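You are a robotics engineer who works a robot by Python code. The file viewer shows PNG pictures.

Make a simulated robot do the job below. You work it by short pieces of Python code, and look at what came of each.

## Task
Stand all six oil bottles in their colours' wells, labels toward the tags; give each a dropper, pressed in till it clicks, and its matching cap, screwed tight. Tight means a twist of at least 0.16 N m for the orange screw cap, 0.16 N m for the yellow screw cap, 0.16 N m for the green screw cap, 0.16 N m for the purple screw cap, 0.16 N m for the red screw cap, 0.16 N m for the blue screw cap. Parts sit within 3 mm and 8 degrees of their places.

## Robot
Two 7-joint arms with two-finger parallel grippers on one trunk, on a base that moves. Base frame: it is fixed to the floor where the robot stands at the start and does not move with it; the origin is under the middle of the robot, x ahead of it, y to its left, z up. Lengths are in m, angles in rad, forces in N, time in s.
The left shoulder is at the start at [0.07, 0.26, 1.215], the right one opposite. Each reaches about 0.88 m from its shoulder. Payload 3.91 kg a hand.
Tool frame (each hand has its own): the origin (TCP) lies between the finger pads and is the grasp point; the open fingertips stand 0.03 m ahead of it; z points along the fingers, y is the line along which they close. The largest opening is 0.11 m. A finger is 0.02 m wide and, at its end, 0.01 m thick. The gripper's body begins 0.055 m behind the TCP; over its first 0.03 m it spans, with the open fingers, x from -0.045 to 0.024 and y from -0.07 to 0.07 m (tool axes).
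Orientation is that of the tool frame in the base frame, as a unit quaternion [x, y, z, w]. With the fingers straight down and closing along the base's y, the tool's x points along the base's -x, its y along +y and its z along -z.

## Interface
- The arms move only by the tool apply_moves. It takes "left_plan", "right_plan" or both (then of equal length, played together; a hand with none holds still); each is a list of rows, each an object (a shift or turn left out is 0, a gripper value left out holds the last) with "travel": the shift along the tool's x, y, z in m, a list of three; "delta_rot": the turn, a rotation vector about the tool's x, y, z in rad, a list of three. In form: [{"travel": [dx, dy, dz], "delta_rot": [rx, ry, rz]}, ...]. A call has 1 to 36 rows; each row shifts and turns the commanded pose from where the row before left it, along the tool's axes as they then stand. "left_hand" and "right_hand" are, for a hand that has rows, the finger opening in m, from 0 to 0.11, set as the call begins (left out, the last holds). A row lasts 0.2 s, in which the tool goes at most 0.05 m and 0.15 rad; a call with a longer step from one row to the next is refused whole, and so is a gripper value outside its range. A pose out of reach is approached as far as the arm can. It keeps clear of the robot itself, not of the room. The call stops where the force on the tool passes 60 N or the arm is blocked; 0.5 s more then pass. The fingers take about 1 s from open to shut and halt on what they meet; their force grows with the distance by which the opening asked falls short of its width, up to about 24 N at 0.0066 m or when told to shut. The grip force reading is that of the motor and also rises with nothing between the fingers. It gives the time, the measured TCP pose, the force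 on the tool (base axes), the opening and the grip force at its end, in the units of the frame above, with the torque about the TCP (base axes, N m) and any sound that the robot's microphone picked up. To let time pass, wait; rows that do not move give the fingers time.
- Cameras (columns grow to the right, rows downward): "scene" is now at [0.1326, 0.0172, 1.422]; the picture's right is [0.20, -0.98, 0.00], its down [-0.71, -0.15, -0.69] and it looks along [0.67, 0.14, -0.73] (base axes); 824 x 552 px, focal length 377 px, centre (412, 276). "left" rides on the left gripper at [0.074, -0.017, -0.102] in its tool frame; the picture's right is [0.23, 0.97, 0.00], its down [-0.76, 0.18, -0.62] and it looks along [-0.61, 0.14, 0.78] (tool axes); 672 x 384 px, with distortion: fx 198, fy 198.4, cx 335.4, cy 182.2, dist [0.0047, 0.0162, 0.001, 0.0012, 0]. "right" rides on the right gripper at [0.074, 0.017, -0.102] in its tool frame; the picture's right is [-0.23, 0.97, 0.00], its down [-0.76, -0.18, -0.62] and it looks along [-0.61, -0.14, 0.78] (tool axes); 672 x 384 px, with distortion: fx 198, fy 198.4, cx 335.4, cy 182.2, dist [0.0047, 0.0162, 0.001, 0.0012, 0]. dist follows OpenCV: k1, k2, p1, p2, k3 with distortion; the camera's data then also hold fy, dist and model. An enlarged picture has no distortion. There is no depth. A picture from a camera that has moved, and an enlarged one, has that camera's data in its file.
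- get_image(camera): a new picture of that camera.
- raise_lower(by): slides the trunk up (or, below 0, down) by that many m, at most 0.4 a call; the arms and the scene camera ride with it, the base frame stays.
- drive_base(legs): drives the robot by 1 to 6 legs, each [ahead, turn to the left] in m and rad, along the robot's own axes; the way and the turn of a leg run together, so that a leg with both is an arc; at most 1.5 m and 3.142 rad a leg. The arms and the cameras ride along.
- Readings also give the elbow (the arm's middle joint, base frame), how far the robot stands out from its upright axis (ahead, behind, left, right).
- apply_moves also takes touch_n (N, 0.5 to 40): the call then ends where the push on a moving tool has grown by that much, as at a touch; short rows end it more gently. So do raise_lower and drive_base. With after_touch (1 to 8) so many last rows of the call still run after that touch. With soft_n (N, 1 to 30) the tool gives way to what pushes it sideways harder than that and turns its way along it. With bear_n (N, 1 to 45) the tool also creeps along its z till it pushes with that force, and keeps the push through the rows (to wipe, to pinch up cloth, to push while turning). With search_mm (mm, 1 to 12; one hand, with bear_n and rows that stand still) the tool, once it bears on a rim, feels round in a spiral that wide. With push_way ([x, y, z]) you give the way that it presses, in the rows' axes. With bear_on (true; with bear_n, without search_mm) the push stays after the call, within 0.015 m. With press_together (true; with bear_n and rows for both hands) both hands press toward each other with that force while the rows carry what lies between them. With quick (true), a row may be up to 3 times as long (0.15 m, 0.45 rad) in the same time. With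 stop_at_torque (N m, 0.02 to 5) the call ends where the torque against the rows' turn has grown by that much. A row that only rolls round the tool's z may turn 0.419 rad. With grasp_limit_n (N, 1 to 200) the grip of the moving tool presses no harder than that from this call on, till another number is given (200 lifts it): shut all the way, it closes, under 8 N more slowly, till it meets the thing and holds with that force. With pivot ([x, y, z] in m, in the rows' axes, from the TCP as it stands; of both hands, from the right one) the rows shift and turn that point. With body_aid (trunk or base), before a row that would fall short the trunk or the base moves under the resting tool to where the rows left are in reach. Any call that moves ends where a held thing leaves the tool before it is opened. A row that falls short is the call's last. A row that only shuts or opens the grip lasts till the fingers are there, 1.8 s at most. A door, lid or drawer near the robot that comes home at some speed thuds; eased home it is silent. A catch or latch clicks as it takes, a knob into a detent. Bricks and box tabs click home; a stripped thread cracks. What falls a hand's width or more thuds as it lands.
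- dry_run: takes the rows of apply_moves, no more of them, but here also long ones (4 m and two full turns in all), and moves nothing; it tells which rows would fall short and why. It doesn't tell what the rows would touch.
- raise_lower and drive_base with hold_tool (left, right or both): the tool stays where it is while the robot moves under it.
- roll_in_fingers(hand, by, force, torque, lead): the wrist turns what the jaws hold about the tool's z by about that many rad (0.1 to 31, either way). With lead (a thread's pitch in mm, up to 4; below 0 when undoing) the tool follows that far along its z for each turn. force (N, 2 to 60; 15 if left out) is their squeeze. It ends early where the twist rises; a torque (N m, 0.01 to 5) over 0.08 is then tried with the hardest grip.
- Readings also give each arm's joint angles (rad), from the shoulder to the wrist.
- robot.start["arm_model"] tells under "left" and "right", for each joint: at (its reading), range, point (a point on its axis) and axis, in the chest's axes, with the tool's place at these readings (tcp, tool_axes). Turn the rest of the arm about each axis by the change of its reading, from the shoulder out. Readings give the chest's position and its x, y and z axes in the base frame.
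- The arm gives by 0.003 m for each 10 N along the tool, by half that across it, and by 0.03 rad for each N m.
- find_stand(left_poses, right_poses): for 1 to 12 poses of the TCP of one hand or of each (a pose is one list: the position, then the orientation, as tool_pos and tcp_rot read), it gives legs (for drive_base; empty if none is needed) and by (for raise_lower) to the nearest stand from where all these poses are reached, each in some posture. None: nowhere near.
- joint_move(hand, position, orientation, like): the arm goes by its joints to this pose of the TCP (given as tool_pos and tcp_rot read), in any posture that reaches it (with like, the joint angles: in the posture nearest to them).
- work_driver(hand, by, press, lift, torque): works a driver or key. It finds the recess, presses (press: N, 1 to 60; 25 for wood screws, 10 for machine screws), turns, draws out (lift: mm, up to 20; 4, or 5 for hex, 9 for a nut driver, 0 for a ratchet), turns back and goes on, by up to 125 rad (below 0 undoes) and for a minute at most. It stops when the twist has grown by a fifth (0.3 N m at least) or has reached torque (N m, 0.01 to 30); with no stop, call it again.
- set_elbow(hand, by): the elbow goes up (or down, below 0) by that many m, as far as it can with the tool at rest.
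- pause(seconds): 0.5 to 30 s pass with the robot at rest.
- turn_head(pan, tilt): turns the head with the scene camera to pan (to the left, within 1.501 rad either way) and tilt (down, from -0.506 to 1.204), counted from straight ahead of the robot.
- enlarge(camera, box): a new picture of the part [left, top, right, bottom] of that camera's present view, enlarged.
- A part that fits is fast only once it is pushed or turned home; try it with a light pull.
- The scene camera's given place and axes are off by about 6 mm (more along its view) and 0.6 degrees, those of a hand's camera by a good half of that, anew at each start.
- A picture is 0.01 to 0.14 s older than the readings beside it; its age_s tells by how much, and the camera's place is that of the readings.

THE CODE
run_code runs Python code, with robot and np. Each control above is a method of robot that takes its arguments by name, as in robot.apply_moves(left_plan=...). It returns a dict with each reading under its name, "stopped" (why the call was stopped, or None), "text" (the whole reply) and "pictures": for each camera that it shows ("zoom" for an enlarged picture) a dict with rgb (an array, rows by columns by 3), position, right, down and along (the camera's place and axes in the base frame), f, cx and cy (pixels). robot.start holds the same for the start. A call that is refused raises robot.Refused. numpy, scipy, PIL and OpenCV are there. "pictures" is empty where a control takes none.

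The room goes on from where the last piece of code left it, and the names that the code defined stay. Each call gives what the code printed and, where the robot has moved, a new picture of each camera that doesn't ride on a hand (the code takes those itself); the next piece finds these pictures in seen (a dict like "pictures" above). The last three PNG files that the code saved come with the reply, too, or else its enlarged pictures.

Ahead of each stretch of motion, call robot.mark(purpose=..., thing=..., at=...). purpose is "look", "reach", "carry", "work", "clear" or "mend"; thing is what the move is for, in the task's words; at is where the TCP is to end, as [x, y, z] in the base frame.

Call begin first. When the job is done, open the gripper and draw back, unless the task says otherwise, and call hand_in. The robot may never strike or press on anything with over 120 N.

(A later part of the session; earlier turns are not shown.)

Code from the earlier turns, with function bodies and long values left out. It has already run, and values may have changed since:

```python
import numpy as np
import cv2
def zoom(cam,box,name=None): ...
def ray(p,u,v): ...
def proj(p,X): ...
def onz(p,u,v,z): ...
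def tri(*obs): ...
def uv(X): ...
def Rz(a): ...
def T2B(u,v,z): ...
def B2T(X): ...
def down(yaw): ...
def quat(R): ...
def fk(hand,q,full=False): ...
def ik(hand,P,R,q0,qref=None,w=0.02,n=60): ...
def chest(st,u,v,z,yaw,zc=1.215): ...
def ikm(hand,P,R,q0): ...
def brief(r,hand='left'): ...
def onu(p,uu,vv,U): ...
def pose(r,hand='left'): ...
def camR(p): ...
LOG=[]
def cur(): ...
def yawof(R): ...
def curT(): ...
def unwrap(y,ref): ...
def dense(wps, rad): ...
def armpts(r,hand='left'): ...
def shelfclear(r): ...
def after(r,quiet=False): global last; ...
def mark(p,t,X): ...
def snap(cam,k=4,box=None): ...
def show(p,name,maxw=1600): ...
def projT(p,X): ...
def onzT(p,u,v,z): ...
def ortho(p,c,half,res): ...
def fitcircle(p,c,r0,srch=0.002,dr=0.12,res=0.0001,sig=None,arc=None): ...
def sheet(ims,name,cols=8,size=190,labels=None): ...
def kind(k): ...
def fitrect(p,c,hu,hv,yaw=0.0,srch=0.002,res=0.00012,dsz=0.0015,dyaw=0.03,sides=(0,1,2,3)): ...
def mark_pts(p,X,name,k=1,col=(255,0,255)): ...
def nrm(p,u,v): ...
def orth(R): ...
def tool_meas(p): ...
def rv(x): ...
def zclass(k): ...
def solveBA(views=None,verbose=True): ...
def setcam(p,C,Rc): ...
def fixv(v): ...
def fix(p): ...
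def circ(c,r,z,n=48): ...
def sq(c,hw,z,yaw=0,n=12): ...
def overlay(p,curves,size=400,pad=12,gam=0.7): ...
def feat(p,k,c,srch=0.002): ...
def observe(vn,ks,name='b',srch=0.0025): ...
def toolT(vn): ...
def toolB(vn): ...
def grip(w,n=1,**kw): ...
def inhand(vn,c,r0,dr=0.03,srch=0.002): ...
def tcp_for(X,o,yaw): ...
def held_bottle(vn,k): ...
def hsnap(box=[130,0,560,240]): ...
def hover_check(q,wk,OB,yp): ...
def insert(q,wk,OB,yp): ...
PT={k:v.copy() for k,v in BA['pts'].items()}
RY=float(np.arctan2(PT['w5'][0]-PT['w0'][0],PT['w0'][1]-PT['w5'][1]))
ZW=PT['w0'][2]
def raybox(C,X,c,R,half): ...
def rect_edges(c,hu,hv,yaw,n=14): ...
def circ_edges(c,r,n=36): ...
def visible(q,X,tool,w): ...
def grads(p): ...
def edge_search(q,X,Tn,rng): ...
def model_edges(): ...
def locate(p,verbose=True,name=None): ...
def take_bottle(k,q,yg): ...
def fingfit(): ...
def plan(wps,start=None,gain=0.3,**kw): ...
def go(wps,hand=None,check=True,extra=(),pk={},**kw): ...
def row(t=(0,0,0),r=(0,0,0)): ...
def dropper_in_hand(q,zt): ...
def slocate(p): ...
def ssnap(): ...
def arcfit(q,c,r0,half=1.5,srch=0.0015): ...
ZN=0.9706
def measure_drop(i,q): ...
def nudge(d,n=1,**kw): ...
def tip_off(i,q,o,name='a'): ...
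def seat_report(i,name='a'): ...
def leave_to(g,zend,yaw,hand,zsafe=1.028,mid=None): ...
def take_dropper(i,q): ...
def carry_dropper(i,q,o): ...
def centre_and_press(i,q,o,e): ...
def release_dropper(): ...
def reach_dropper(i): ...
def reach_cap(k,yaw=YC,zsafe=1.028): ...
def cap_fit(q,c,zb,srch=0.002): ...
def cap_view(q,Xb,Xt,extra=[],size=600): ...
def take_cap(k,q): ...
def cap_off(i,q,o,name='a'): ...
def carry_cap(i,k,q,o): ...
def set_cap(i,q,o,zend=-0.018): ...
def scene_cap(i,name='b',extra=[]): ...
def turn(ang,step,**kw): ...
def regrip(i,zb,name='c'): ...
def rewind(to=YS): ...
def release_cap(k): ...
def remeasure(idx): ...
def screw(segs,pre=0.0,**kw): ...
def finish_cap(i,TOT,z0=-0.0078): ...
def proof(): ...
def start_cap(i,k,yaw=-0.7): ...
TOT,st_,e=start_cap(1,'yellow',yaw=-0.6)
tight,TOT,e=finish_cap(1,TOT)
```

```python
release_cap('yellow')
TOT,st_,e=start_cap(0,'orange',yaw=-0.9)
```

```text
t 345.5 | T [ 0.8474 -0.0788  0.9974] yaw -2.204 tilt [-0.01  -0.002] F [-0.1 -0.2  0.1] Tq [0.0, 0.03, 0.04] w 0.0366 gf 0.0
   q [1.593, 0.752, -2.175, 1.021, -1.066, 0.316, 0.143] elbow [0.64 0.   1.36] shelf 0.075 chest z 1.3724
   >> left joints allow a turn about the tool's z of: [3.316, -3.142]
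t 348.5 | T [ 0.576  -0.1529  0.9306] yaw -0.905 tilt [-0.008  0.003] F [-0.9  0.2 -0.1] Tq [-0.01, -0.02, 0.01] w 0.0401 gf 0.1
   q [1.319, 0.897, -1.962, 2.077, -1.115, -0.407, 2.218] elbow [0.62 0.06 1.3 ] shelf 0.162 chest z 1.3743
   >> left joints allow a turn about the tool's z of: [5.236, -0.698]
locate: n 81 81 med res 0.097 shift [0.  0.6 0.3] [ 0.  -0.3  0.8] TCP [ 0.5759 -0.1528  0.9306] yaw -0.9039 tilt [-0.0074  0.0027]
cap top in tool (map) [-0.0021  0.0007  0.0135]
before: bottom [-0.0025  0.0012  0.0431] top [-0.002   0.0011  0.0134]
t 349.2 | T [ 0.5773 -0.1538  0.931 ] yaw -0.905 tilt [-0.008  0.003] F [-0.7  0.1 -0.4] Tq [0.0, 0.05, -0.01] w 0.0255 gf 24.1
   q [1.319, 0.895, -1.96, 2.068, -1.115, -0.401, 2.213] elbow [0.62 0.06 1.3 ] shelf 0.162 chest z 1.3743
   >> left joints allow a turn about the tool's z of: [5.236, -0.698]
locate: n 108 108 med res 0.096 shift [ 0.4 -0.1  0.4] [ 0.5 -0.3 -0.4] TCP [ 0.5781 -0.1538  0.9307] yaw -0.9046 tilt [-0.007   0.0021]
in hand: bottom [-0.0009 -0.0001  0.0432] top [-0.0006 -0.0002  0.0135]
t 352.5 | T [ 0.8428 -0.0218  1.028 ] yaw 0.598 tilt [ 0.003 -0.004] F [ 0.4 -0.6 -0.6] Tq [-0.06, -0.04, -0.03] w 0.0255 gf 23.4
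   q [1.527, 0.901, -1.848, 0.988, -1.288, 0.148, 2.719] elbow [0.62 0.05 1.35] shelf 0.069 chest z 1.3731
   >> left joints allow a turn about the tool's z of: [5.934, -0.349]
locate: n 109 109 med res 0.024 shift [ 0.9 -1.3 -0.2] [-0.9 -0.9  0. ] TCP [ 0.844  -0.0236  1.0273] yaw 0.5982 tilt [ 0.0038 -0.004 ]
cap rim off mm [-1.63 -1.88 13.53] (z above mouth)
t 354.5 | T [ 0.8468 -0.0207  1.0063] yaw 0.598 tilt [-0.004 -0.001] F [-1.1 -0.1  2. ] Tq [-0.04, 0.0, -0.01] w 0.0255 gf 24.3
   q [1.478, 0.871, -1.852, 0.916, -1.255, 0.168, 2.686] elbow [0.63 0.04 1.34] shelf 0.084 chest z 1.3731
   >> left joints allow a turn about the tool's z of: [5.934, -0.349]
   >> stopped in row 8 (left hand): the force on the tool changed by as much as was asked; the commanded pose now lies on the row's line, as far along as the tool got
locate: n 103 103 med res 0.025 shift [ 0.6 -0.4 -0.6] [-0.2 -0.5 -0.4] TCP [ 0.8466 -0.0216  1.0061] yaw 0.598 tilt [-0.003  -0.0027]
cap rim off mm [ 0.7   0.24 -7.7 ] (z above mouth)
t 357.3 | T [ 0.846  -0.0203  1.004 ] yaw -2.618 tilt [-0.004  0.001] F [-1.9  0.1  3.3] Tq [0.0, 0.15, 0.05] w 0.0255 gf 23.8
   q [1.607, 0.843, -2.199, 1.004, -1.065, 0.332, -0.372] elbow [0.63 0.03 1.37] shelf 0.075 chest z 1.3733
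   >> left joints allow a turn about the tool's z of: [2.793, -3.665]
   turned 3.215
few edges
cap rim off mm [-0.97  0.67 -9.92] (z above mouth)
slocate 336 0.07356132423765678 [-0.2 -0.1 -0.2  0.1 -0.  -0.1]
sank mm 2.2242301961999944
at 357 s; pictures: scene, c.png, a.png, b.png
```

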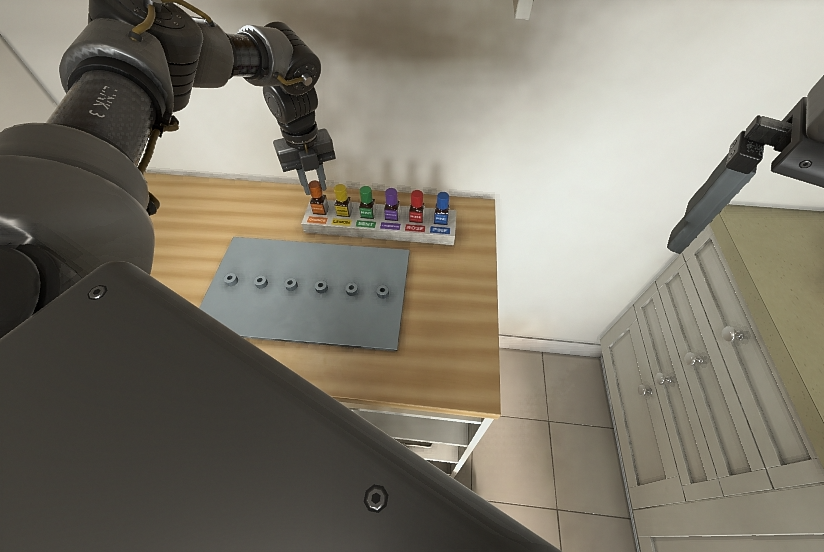

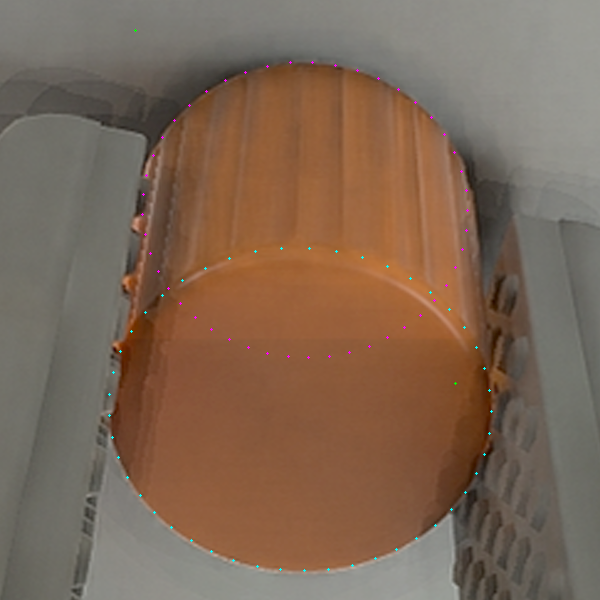

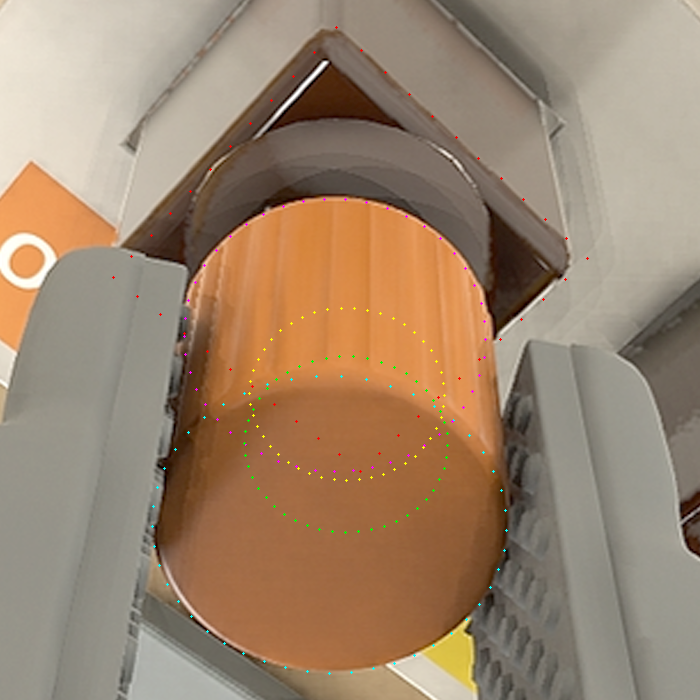

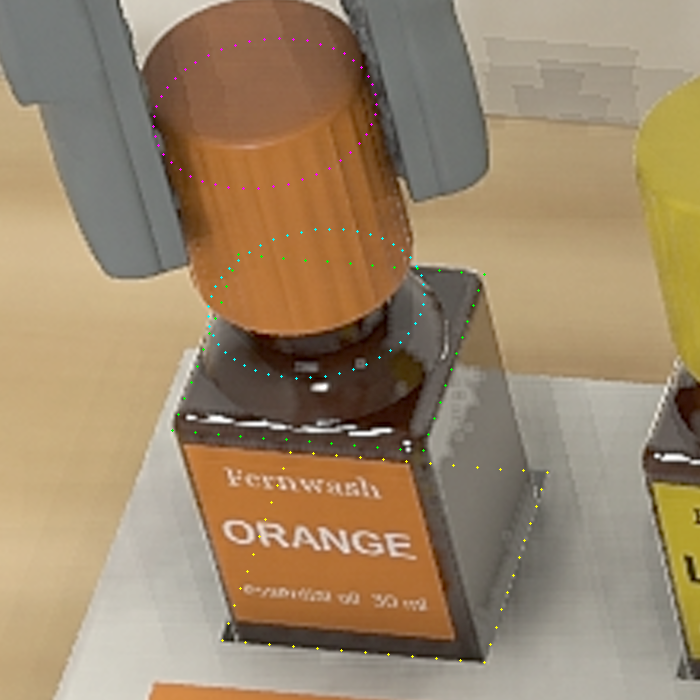

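```python
assert not st_
tight,TOT,e=finish_cap(0,TOT);print(tight,TOT)
if tight and e[2]<-0.0123: print(proof())
```

```text
t 359.7 | T [ 0.8475 -0.0201  1.0045] yaw 0.604 tilt [-0.005  0.005] F [-0.3  1.   0.5] Tq [0.01, 0.0, 0.01] w 0.0354 gf 0.2
   q [1.398, 0.866, -1.651, 0.853, -1.34, 0.052, 2.609] elbow [0.63 0.04 1.33] shelf 0.093 chest z 1.3727
   >> left joints allow a turn about the tool's z of: [5.934, -0.524]
locate: n 100 100 med res 0.037 shift [ 1.1 -1.3 -0.5] [-0.6 -0.9 -1.5] TCP [ 0.8477 -0.0216  1.0034] yaw 0.6026 tilt [-0.0034  0.0037]
cap [ 0.8464 -0.0214  0.9613] [ 0.8464 -0.0215  0.991 ] in tool [0.001  0.0007 0.0422] [0.0011 0.0008 0.0125]
t 360.7 | T [ 0.8471 -0.0207  1.0048] yaw 0.601 tilt [-0.002  0.002] F [ 0.3 -0.7  0. ] Tq [0.01, -0.01, -0.03] w 0.0257 gf 23.5
   q [1.396, 0.869, -1.649, 0.862, -1.34, 0.051, 2.613] elbow [0.63 0.04 1.32] shelf 0.093 chest z 1.3727
   >> left joints allow a turn about the tool's z of: [5.934, -0.524]
t 363.2 | T [ 0.8462 -0.0201  1.0017] yaw -2.627 tilt [-0.006  0.001] F [-1.8 -1.1  2.1] Tq [-0.03, 0.09, 0.03] w 0.0257 gf 24.0
   q [1.602, 0.843, -2.185, 0.998, -1.077, 0.328, -0.389] elbow [0.63 0.03 1.36] shelf 0.077 chest z 1.3705
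   >> left joints allow a turn about the tool's z of: [2.793, -3.665]
   turned 3.228
total 6.44
t 365.7 | T [ 0.8457 -0.0208  1.0031] yaw 0.61 tilt [-0.004 -0.001] F [ 0.4 -0.9  0.5] Tq [-0.01, 0.03, 0.0] w 0.0366 gf 0.0
   q [1.398, 0.867, -1.672, 0.866, -1.323, 0.065, 2.628] elbow [0.63 0.04 1.33] shelf 0.092 chest z 1.3752
   >> left joints allow a turn about the tool's z of: [5.934, -0.524]
locate: n 102 102 med res 0.027 shift [ 1.2 -0.7 -0.3] [-0.3 -0.8 -0.2] TCP [ 0.8467 -0.0218  1.0024] yaw 0.6094 tilt [-0.0017  0.0013]
cap [ 0.8462 -0.0214  0.9597] [ 0.8462 -0.0214  0.9894] in tool [0.0001 0.0005 0.0427] [0.0002 0.0006 0.013 ]
t 367.1 | T [ 0.8466 -0.0194  1.0031] yaw 0.604 tilt [-0.003 -0.005] F [ 0.7 -1.6 -1.6] Tq [-0.11, -0.08, 0.0] w 0.0253 gf 23.7
   q [1.396, 0.878, -1.669, 0.88, -1.319, 0.065, 2.627] elbow [0.62 0.04 1.33] shelf 0.093 chest z 1.3752
   >> left joints allow a turn about the tool's z of: [5.934, -0.524]
t 369.5 | T [ 0.8453 -0.0203  1.0017] yaw -2.62 tilt [-0.003 -0.005] F [ 0.2 -2.5  0.3] Tq [-0.19, -0.04, 0.01] w 0.0253 gf 24.0
   q [1.606, 0.852, -2.194, 1.012, -1.058, 0.33, -0.374] elbow [0.63 0.04 1.36] shelf 0.077 chest z 1.3711
   >> left joints allow a turn about the tool's z of: [2.793, -3.665]
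   turned 3.224
total 9.67
t 372.0 | T [ 0.8454 -0.0198  1.0017] yaw 0.608 tilt [-0.004 -0.003] F [-0.3 -0.8 -0.3] Tq [0.04, 0.01, -0.04] w 0.0364 gf 0.1
   q [1.381, 0.873, -1.637, 0.859, -1.333, 0.049, 2.611] elbow [0.62 0.04 1.32] shelf 0.096 chest z 1.3742
   >> left joints allow a turn about the tool's z of: [5.934, -0.524]
locate: n 101 101 med res 0.026 shift [-0.1 -0.5 -0.2] [-0.3 -0.  -0.3] TCP [ 0.8454 -0.0203  1.0009] yaw 0.6068 tilt [-0.0041 -0.0023]
cap [ 0.8459 -0.0213  0.9582] [ 0.8459 -0.0214  0.9879] in tool [-0.     -0.0011  0.0427] [ 0.0002 -0.0011  0.013 ]
t 372.8 | T [ 0.8455 -0.0208  1.0017] yaw 0.604 tilt [-0.008 -0.002] F [ 0.2  0.7 -0.1] Tq [0.09, 0.07, -0.03] w 0.0252 gf 24.2
   q [1.382, 0.869, -1.639, 0.855, -1.335, 0.049, 2.609] elbow [0.63 0.04 1.32] shelf 0.096 chest z 1.3742
   >> left joints allow a turn about the tool's z of: [5.934, -0.524]
t 378.0 | T [ 0.8458 -0.0204  0.9993] yaw -2.17 tilt [-0.    -0.004] F [-1.1 -0.8  0.6] Tq [0.0, 0.02, 0.02] w 0.0251 gf 24.3
   q [1.613, 0.848, -2.215, 1.018, -1.042, 0.337, 0.089] elbow [0.63 0.04 1.36] shelf 0.077 chest z 1.371
   >> left joints allow a turn about the tool's z of: [3.142, -3.142]
   >> stopped in row 20 (left hand): the torque grew by the amount asked; the commanded pose is now the measured one
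   turned 2.774
total 12.44
locate: n 120 118 med res 0.068 shift [ 0.4 -0.3  0.4] [ 0.4 -1.  -2.1] TCP [ 0.8465 -0.0209  1.0001] yaw -2.1717 tilt [ 0.001 -0.006]
cap rim off mm [ -0.01   0.31 -13.26] (z above mouth)
slocate 336 0.050504609445036 [-0.2 -0.1 -0.2  0.1  0.  -0.1]
True 12.441121503837362
t 378.8 | T [ 0.8458 -0.0209  0.9993] yaw -2.201 tilt [ 0.003 -0.001] F [-0.1 -0.3  1. ] Tq [-0.02, 0.04, 0.26] w 0.0251 gf 23.8
   q [1.585, 0.855, -2.154, 1.005, -1.075, 0.304, 0.031] elbow [0.63 0.04 1.36] shelf 0.079 chest z 1.3722
   >> left joints allow a turn about the tool's z of: [3.142, -3.316]
   turned 0.031
(0.26, None)
at 379 s; pictures: scene, c.png, a.png, b.png
```

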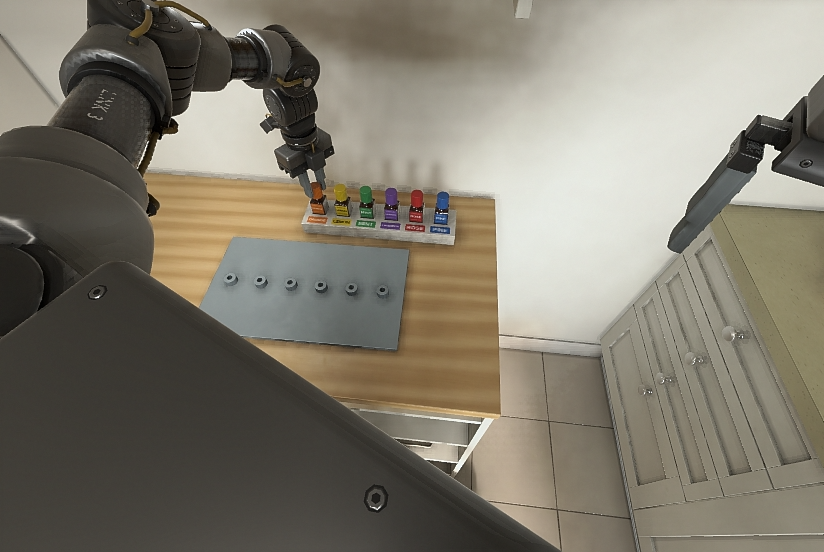

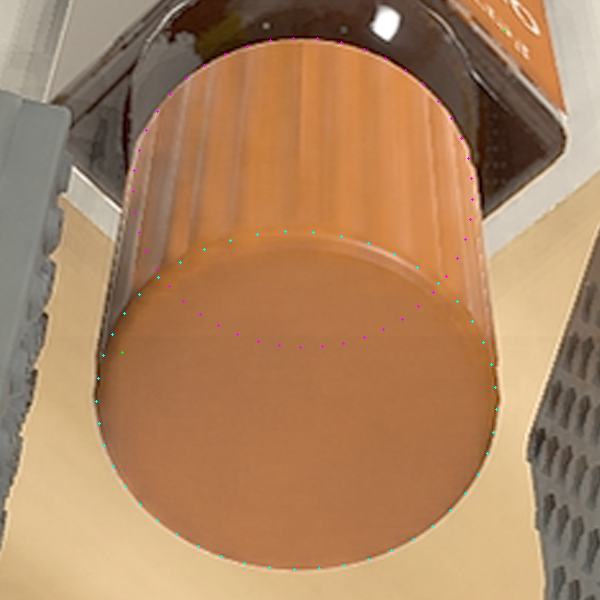

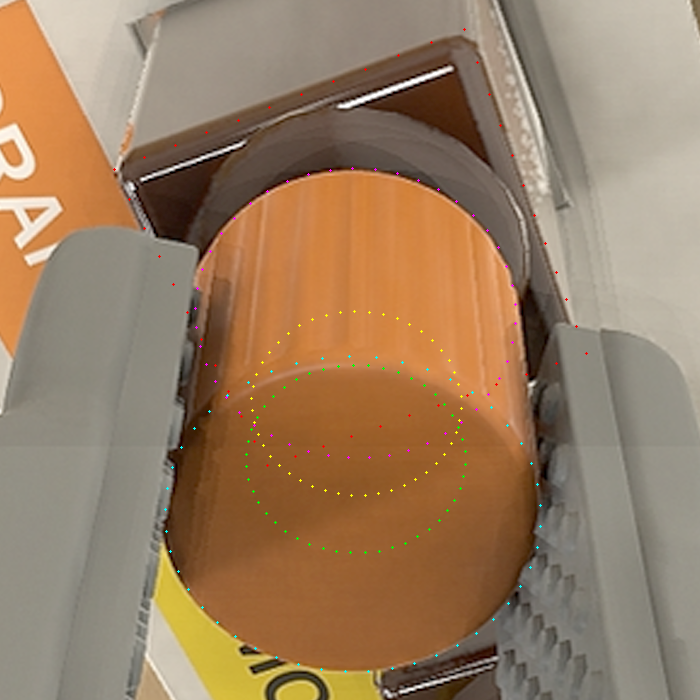

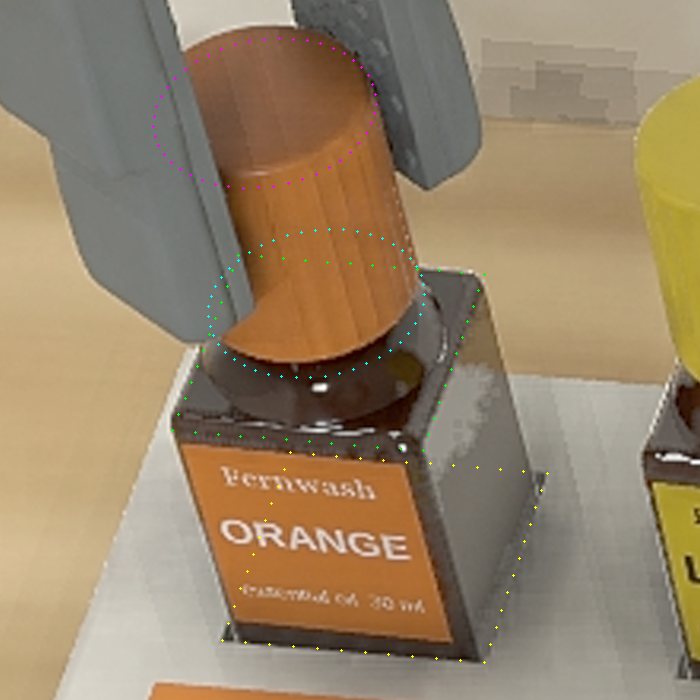

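```python
release_cap('orange')
c0,y0=curT();mark('clear','orange screw cap',(0.64,0.12,1.07))
r=go([(c0[0],c0[1],1.033,y0),(0.76,0.035,1.038,y0+0.2),(0.64,0.12,1.07,y0+0.5)],pk=dict(rad=[0.012,0.04]))
s=slocate(ssnap());ims=[]
for i in range(6):
    w=PT[f'w{i}'];X,rr,vis=fitcircle(s,np.r_[w[:2],ZN-0.0137+0.0297],0.013,srch=0.003,dr=0.02)
    c,sz,v2=fitrect(s,np.r_[w[:2],0.9455],0.0155,0.0155,RY-0.02,srch=0.0015,dsz=0.0003,dyaw=0.1,sides=(2,))
    print(i,'cap off mm',((X-w)[:2]*1000).round(1),'r',round(rr*1000,2),'front edge yaw deg',round(np.degrees(sz[2]-RY),1))
    ims.append(overlay(s,[circ(X,0.013,X[2]),sq(w,0.0155,0.9465,RY),sq(w,0.01675,ZW,RY)],size=500))
sheet(ims,'b',3,500);show(cv2.resize(s['rgb'],None,fx=1.5,fy=1.5,interpolation=cv2.INTER_CUBIC),'a')
print([ (l['time'],[x for x in l['text'].split('\n') if x.startswith('heard')]) for l in LOG if 'heard' in l['text']])
print(max(np.linalg.norm(l['left_force']) for l in LOG))
```

```text
t 379.6 | T [ 0.8462 -0.0208  0.9989] yaw -2.211 tilt [ 0.001 -0.002] F [-0.4 -0.6 -0.3] Tq [-0.01, -0.01, -0.01] w 0.0375 gf 0.0
   q [1.585, 0.853, -2.157, 1.005, -1.073, 0.305, 0.024] elbow [0.63 0.04 1.36] shelf 0.08 chest z 1.3722
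   >> left joints allow a turn about the tool's z of: [3.142, -3.316]
t 381.9 | T [0.6397 0.1206 1.0697] yaw -1.704 tilt [-0.005 -0.003] F [-0.5  0.2  0.9] Tq [0.01, -0.01, -0.04] w 0.0375 gf 0.0
   q [1.812, 1.625, -1.934, 1.873, -1.457, -0.044, 0.548] elbow [0.44 0.25 1.37] shelf 0.119 chest z 1.3727
   >> left joints allow a turn about the tool's z of: [3.491, -2.443]
slocate 336 0.07383250658065649 [-0.3 -0.1 -0.1  0.1  0.   0. ]
0 cap off mm [0.2 0. ] r 12.9 front edge yaw deg -2.4
1 cap off mm [0.1 0.2] r 12.92 front edge yaw deg -2.2
2 cap off mm [ 0.2 -0. ] r 12.9 front edge yaw deg -2.2
3 cap off mm [-0.  -0.1] r 13.04 front edge yaw deg -2.1
4 cap off mm [-0.1 -0. ] r 13.02 front edge yaw deg -2.2
5 cap off mm [0.3 0. ] r 13.06 front edge yaw deg -1.1
[(107.9, ['heard: snap']), (118.6, ['heard: snap']), (128.5, ['heard: snap']), (138.5, ['heard: snap']), (149.0, ['heard: snap']), (159.3, ['heard: snap'])]
16.545996494620685
at 382 s; pictures: scene, b.png, a.png
```

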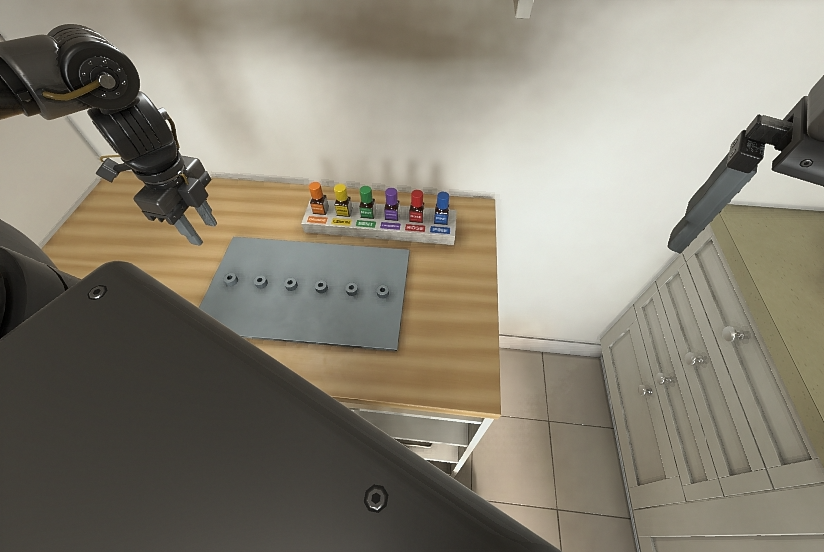

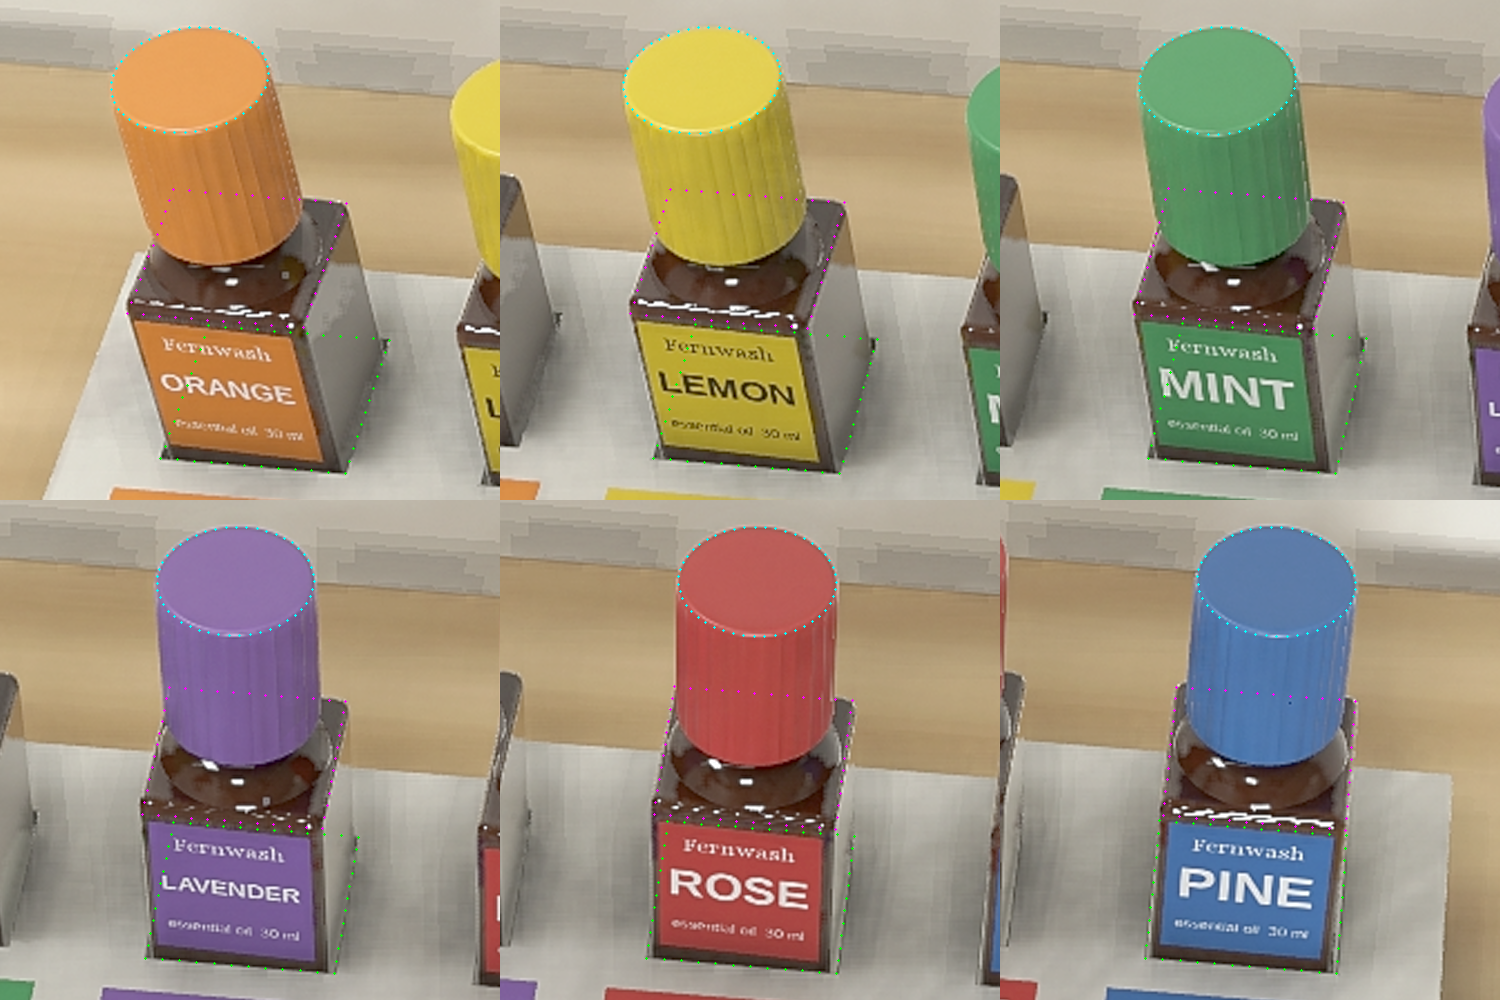

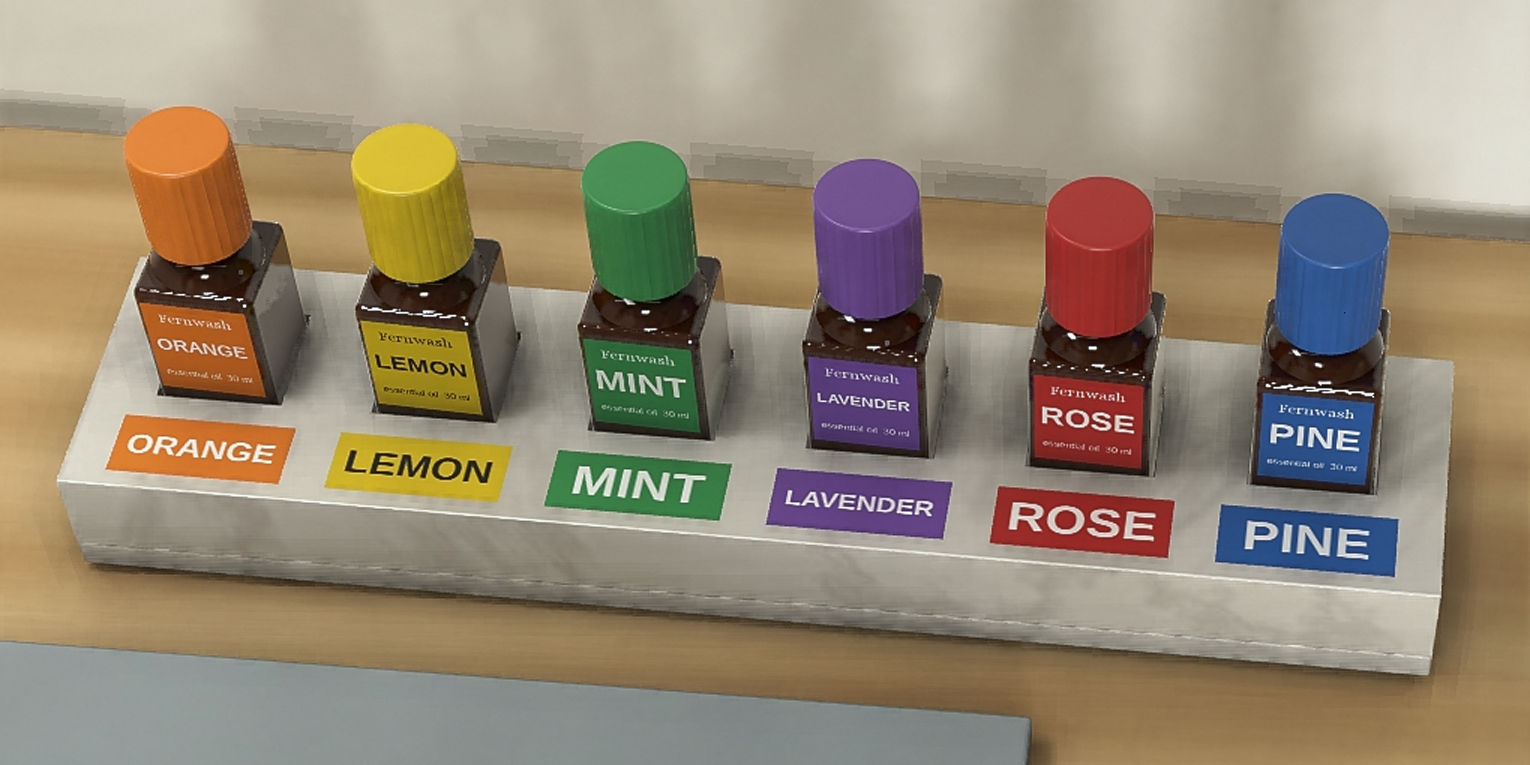

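Request:
hand_in()

```text
Handed in.
```

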